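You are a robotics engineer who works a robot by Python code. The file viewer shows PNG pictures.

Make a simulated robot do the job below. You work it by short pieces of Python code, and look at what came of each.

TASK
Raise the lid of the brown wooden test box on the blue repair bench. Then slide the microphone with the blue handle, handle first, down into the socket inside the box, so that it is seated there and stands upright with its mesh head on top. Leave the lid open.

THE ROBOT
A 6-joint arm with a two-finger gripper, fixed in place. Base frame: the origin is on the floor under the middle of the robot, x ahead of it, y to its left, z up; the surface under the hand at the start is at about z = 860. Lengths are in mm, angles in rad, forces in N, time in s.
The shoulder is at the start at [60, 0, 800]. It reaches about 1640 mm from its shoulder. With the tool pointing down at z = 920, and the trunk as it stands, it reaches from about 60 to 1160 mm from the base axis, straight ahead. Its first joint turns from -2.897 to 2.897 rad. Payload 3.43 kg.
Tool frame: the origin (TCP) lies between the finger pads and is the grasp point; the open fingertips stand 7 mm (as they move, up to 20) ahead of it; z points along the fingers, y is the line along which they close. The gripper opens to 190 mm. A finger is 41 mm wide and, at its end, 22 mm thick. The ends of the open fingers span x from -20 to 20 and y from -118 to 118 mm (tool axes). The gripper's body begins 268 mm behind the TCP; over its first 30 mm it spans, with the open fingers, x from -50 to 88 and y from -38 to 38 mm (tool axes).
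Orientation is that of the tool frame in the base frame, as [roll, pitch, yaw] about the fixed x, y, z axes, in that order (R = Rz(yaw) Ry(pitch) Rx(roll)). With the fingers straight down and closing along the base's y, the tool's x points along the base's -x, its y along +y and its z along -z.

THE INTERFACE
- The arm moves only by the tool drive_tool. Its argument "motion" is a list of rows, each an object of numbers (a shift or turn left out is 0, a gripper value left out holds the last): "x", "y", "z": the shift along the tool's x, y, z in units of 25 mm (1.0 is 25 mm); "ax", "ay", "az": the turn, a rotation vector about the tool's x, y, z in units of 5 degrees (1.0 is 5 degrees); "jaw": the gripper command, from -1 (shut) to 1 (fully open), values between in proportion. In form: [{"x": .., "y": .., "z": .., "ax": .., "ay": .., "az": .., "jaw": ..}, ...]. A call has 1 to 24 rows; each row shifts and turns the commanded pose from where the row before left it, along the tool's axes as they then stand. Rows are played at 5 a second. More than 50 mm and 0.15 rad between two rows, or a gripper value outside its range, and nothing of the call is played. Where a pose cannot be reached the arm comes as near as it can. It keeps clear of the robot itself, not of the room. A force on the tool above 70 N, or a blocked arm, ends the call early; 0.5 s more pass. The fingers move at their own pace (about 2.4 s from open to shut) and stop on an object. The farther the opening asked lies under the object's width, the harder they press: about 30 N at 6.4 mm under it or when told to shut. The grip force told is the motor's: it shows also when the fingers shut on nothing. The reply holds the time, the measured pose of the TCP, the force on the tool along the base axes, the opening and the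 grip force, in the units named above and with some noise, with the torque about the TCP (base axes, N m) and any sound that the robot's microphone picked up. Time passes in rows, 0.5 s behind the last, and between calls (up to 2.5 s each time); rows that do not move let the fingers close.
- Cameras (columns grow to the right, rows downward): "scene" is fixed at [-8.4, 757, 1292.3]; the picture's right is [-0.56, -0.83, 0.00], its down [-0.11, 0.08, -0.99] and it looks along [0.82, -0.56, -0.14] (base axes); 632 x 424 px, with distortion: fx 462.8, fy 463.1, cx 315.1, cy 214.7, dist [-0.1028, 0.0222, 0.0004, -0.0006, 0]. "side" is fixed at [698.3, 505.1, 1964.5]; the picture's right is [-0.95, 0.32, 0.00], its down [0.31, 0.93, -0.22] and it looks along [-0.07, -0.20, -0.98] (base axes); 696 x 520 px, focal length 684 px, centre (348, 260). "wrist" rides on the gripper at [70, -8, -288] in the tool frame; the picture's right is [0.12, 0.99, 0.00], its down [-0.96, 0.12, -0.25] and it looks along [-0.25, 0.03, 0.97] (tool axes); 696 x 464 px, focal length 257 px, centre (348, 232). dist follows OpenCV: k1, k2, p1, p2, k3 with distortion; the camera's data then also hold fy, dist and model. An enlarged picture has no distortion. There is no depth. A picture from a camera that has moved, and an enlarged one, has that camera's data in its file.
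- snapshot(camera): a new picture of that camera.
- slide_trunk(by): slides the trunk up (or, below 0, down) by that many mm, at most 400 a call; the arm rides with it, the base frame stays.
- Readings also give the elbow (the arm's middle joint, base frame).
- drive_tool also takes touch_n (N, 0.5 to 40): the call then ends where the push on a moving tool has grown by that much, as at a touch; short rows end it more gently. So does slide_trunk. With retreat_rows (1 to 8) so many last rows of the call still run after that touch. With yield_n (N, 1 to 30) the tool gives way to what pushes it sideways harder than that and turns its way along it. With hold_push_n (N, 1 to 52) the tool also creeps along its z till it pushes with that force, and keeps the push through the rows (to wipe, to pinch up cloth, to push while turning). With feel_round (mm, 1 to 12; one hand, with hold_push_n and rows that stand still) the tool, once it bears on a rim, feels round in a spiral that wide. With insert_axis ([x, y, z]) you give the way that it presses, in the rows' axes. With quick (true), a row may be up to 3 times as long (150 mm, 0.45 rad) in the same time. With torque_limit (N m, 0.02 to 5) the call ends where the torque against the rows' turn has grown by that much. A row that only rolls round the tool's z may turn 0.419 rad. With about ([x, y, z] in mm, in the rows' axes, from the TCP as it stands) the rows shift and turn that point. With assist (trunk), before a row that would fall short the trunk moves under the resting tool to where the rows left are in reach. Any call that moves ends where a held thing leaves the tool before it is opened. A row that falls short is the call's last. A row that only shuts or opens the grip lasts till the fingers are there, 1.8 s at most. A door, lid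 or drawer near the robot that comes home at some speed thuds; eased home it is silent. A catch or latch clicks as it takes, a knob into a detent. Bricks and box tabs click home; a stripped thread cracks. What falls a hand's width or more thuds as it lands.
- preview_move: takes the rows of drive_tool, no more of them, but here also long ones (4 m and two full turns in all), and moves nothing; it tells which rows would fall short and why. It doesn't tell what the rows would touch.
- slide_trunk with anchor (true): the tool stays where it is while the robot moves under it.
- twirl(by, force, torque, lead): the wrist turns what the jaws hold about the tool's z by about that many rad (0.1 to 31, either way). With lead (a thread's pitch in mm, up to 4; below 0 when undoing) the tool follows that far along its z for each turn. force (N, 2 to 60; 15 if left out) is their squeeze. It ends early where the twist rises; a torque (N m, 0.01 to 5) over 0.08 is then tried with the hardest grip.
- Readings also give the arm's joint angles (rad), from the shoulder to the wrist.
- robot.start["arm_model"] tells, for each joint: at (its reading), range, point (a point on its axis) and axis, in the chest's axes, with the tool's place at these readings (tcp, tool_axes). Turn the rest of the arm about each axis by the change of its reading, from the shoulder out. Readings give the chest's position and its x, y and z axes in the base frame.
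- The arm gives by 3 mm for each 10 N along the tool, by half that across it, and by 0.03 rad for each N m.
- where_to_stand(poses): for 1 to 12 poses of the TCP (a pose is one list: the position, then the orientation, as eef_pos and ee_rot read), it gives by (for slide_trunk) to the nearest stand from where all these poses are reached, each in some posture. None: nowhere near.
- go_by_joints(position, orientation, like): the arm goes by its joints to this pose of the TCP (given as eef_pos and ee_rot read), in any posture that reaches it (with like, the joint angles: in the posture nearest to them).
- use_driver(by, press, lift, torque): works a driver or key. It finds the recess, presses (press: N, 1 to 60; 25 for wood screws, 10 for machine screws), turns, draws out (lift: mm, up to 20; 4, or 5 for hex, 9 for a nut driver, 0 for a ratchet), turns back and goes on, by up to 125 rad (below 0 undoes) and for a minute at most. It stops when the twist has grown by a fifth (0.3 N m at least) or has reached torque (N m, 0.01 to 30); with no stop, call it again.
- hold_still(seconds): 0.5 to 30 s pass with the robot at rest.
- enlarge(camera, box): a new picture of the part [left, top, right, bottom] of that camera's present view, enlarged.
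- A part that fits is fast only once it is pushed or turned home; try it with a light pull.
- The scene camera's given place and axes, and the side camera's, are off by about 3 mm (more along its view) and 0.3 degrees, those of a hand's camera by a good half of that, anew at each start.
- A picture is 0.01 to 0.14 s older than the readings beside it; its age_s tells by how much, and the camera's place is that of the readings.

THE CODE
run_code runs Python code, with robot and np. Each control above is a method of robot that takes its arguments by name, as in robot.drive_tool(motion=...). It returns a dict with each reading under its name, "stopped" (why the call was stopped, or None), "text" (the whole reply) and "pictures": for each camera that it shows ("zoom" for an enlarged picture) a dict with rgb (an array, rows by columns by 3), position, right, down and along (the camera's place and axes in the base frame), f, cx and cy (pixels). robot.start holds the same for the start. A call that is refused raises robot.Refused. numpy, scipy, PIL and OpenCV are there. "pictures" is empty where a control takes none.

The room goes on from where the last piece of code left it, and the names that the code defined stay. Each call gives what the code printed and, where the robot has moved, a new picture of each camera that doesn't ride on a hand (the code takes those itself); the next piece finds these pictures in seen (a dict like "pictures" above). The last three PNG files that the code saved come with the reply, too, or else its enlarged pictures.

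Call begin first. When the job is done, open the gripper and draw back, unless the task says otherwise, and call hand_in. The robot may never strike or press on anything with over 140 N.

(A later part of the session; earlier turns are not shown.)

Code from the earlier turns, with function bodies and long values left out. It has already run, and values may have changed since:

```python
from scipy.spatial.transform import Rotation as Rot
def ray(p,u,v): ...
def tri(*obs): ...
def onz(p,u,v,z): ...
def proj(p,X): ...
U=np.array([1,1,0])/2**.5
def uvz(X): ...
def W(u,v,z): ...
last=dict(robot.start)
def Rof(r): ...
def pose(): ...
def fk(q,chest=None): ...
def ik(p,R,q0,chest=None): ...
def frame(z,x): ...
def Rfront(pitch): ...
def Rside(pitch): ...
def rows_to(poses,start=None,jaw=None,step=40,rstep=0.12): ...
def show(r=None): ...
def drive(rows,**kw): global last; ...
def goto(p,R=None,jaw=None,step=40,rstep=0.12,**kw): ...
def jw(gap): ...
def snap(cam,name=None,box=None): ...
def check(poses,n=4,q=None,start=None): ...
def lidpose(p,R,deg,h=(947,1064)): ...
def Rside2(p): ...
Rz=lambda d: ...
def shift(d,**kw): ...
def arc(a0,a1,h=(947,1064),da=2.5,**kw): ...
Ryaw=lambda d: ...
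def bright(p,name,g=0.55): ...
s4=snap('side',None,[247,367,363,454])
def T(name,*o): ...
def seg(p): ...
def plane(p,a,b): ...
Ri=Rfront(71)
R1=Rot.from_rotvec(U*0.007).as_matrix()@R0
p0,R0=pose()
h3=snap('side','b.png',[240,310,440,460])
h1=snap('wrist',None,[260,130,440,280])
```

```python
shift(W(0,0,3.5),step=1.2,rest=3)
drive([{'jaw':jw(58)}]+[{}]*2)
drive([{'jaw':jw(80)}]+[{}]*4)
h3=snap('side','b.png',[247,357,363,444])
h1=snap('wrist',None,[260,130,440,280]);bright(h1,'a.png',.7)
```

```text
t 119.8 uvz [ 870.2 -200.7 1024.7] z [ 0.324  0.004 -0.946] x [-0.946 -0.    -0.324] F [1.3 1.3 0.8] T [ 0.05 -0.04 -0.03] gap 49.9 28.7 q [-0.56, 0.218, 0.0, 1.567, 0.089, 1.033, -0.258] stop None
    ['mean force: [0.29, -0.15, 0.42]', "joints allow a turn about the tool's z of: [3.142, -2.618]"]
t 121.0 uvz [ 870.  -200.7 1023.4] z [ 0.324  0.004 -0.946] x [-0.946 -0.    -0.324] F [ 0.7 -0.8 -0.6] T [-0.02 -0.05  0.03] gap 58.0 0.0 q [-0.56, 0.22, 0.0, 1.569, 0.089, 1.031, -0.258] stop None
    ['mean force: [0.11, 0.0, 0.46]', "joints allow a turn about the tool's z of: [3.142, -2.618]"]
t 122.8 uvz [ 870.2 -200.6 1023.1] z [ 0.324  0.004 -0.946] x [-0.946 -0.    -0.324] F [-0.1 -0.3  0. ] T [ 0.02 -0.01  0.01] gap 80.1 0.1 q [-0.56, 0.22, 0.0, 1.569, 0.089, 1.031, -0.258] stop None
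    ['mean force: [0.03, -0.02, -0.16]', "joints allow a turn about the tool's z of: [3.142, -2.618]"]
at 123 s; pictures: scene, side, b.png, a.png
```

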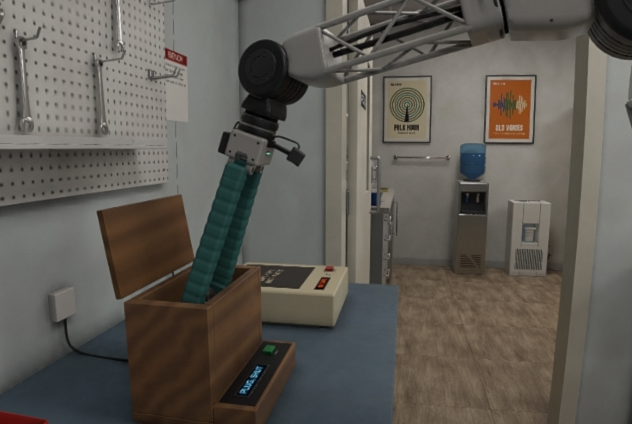

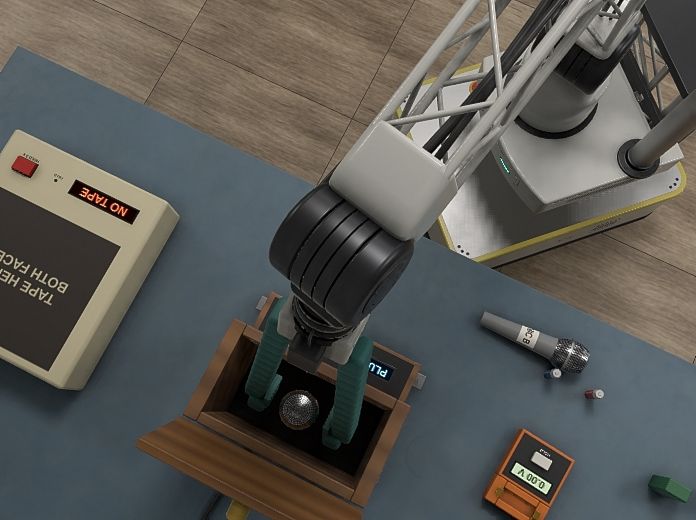

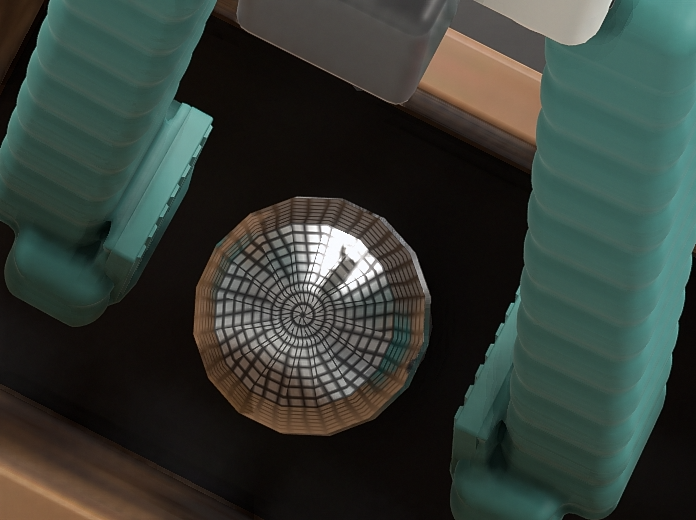

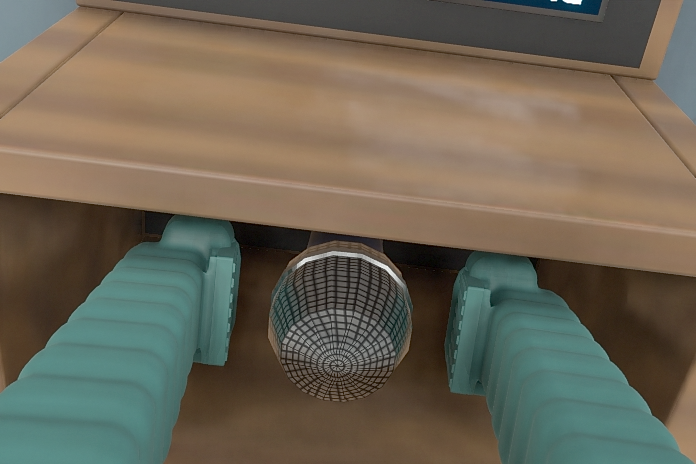

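```python
shift(W(0,0,80),step=8,touch_n=5)
if not last['stopped']:
    path=[(W(840,-197,1240),Ri),(W(850,-40,1230),Rside(60))]
    check(path,n=3)
    drive(rows_to(path,jaw=jw(140),step=30,rstep=0.1)+[{}]*3)
    f1=snap('wrist');c=proj(f1,W(874,-199,960));print(c)
    f2=snap('wrist',None,[int(c[0]-75),int(c[1]-55),int(c[0]+75),int(c[1]+55)]);bright(f2,'a.png',.55)
    f3=snap('side','b.png',[140,280,460,520])
    print('rim px',proj(f2,W(873.5,-199.5,905)),'pole px',proj(f2,W(874.5,-199,1048.5)))
```

```text
t 126.4 uvz [ 870.7 -199.5 1104.7] z [ 0.324  0.004 -0.946] x [-0.946 -0.    -0.324] F [ 0.1  0.6 -0.1] T [-0.01  0.01  0.01] gap 80.1 0.0 q [-0.56, 0.215, 0.0, 1.417, 0.082, 1.187, -0.244] stop None
    ["joints allow a turn about the tool's z of: [3.142, -2.618]"]
[-0.56  0.2   0.    1.35  0.08  1.27 -0.24] 0.0 elbow [ 228.  -85. 1483.] wrist [ 726. -200. 1542.]
[-0.56  0.2   0.    1.26  0.08  1.36 -0.23] 0.0 elbow [ 224.  -84. 1484.] wrist [ 715. -198. 1587.]
[-0.56  0.2   0.    1.17  0.07  1.45 -0.23] 0.0 elbow [ 225.  -85. 1484.] wrist [ 705. -197. 1632.]
[-0.71  0.32  0.    0.96 -0.1   1.72 -0.62] 0.0 elbow [ 312.  -63. 1456.] wrist [ 789. -101. 1646.]
[-0.87  0.42  0.    0.84 -0.31  1.89 -1.04] 0.0 elbow [ 372.  -13. 1428.] wrist [ 843.   29. 1630.]
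[-1.04  0.45  0.    0.88 -0.54  1.91 -1.48] 0.0 elbow [ 381.   45. 1417.] wrist [ 850.  167. 1589.]
t 132.1 uvz [ 850.8  -39.6 1231.6] z [-0.005 -0.502 -0.865] x [ 0.    -0.865  0.502] F [-0.5  0.2  0.4] T [0.02 0.01 0.01] gap 140.7 0.1 q [-1.04, 0.454, 0.0, 0.864, -0.541, 1.922, -1.48] stop None
    ['mean force: [-0.01, 0.19, -0.14]', "joints allow a turn about the tool's z of: [4.363, -1.396]"]
[337.722 195.586]
rim px [349.593 270.883] pole px [354.832 158.699]
at 132 s; pictures: scene, side, a.png, b.png
```

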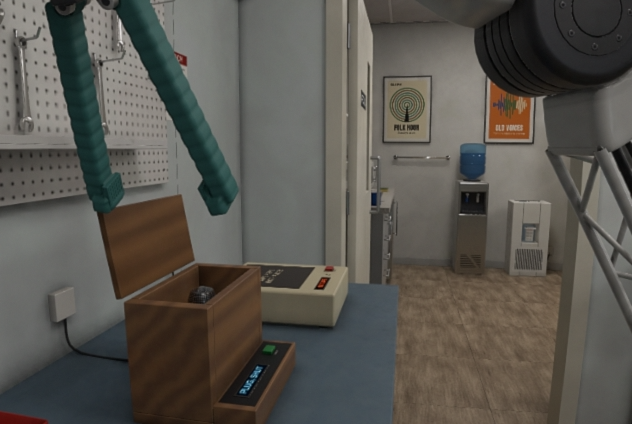

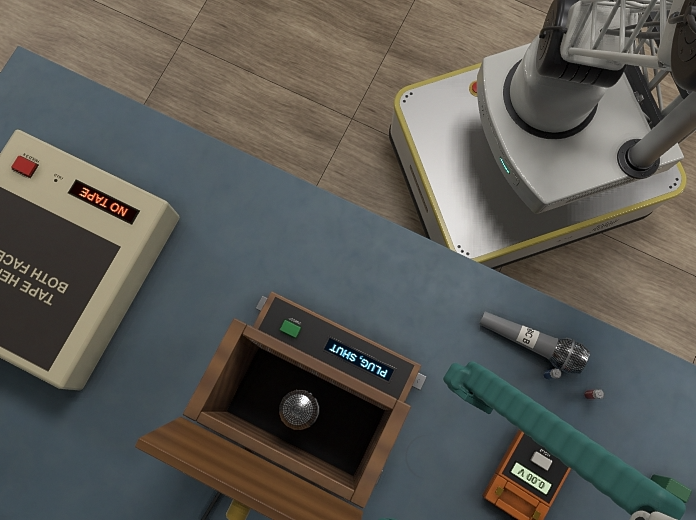

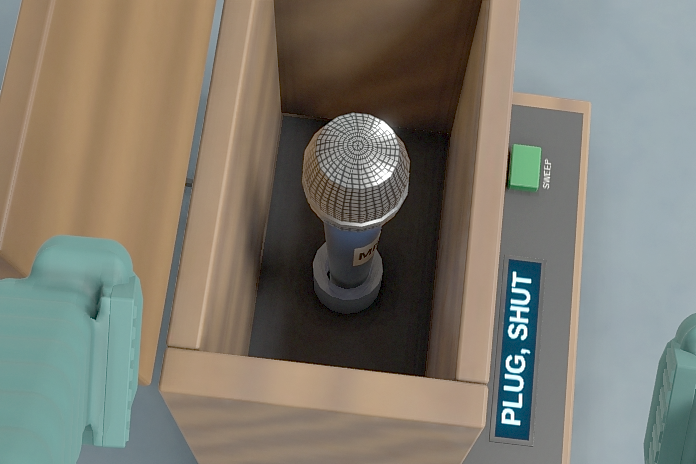

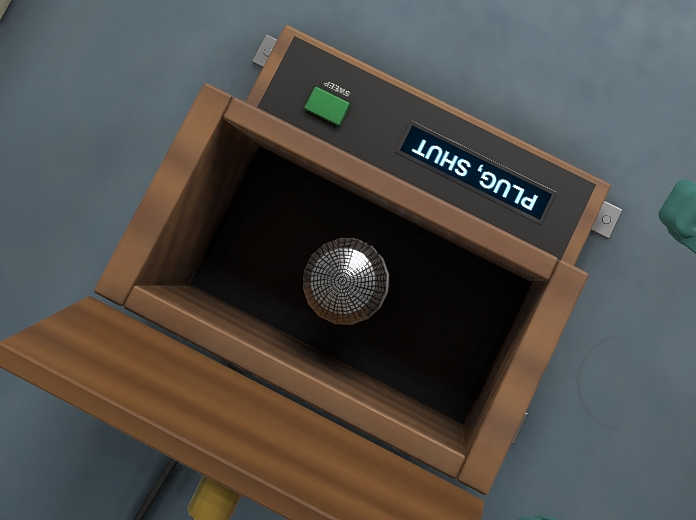

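```python
po=T('pole',(f2,357,146),(f3,342,282))
a_=uvz(onz(f3,342,282,1049));b_=uvz(onz(s4,346,262,905));print(a_,b_,'lean deg',np.degrees(np.arctan(np.linalg.norm((a_-b_)[:2])/144)))
path=[(W(720,-40,1270),Rside(60)),(W(560,-120,1300),Rside(70))]
check(path,n=1)
drive(rows_to(path,jaw=1,step=30,rstep=0.1))
last=robot.hold_still(seconds=4);show()
f4=snap('side','a.png',[140,280,460,520])
f5=snap('scene','b.png',[70,180,380,424])
print('side change',np.abs(f4['rgb'].astype(int)-f3['rgb'])[230:335,295:400].mean())
```

```text
pole [ 876.2 -195.4 1067.8] [2.6, 2.6]
[ 879.355 -196.696 1049.   ] [ 879.726 -195.597  905.   ] lean deg 0.46141316599570914
[-1.09  0.24  0.    1.11 -0.53  1.9  -1.42] 0.0 elbow [ 251.   22. 1475.] wrist [ 720.  167. 1629.]
[-0.91 -0.01  0.    1.31 -0.36  1.87 -1.55] 0.0 elbow [  82.  -37. 1508.] wrist [ 560.   22. 1690.]
t 135.0 uvz [ 558.7 -119.4 1296.3] z [ 0.007 -0.338 -0.941] x [-0.002 -0.941  0.338] F [-0.6  0.2  0.1] T [-0.03  0.03 -0.01] gap 189.6 0.0 q [-0.908, -0.019, 0.0, 1.328, -0.36, 1.85, -1.548] stop None
    ["joints allow a turn about the tool's z of: [4.538, -1.396]"]
t 139.0 uvz [ 558.7 -119.4 1296.3] z [ 0.004 -0.338 -0.941] x [ 0.002 -0.941  0.338] F [ 0.2 -0.2  0.6] T [-0.01 -0.01 -0.01] gap 189.6 0.2 q [-0.908, -0.016, 0.0, 1.325, -0.36, 1.854, -1.548] stop None
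    ['mean force: [0.15, 0.04, -0.1]']
side change 2.413907785336357
at 139 s; pictures: scene, side, a.png, b.png
```

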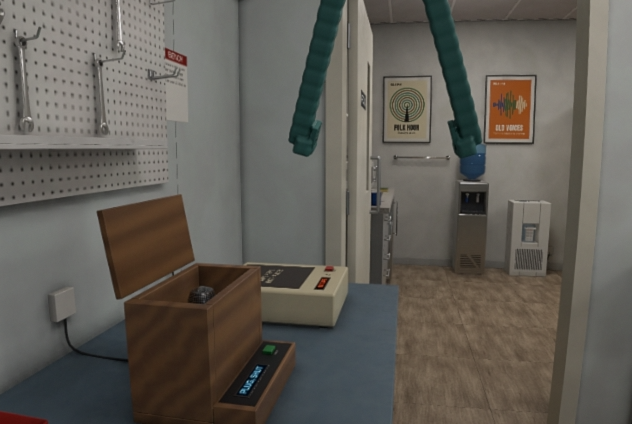

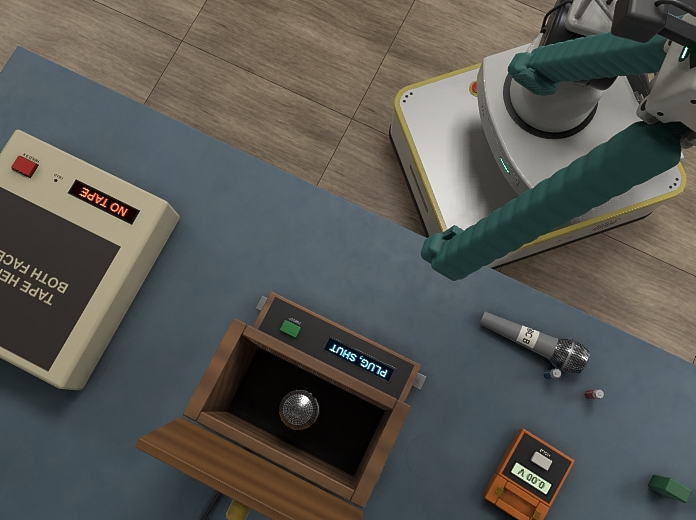

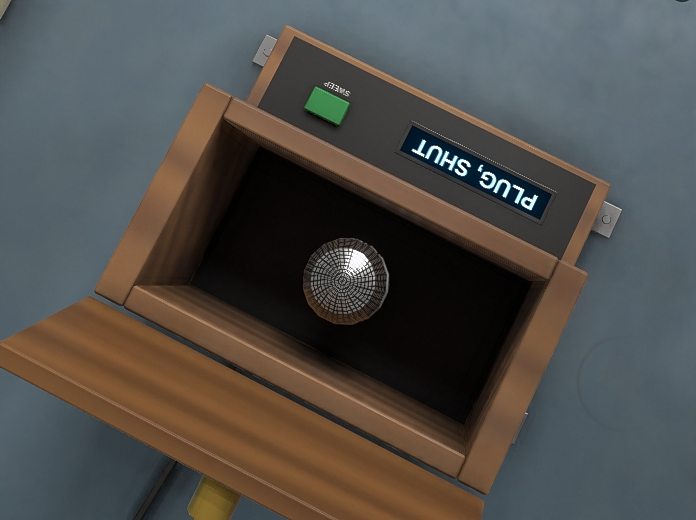

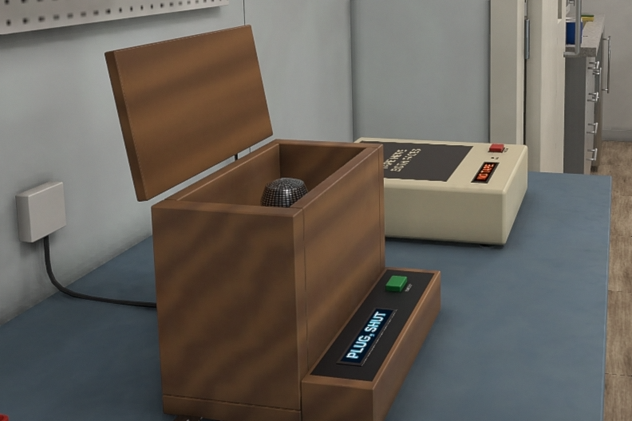

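```python
T('pole scene+side',(f5,285,180),(f4,342,282))
T('rim corner',(f5,293,214),(f4,587,273))
```

```text
pole scene+side [ 877.6 -197.2 1053.3] [1.8, 1.8]
rim corner [ 809.   -67.9 1064.7] [0.5, 0.5]
at 139 s; pictures: none, as the robot has not moved
```

Request:
hand_in()

```text
Handed in.
```

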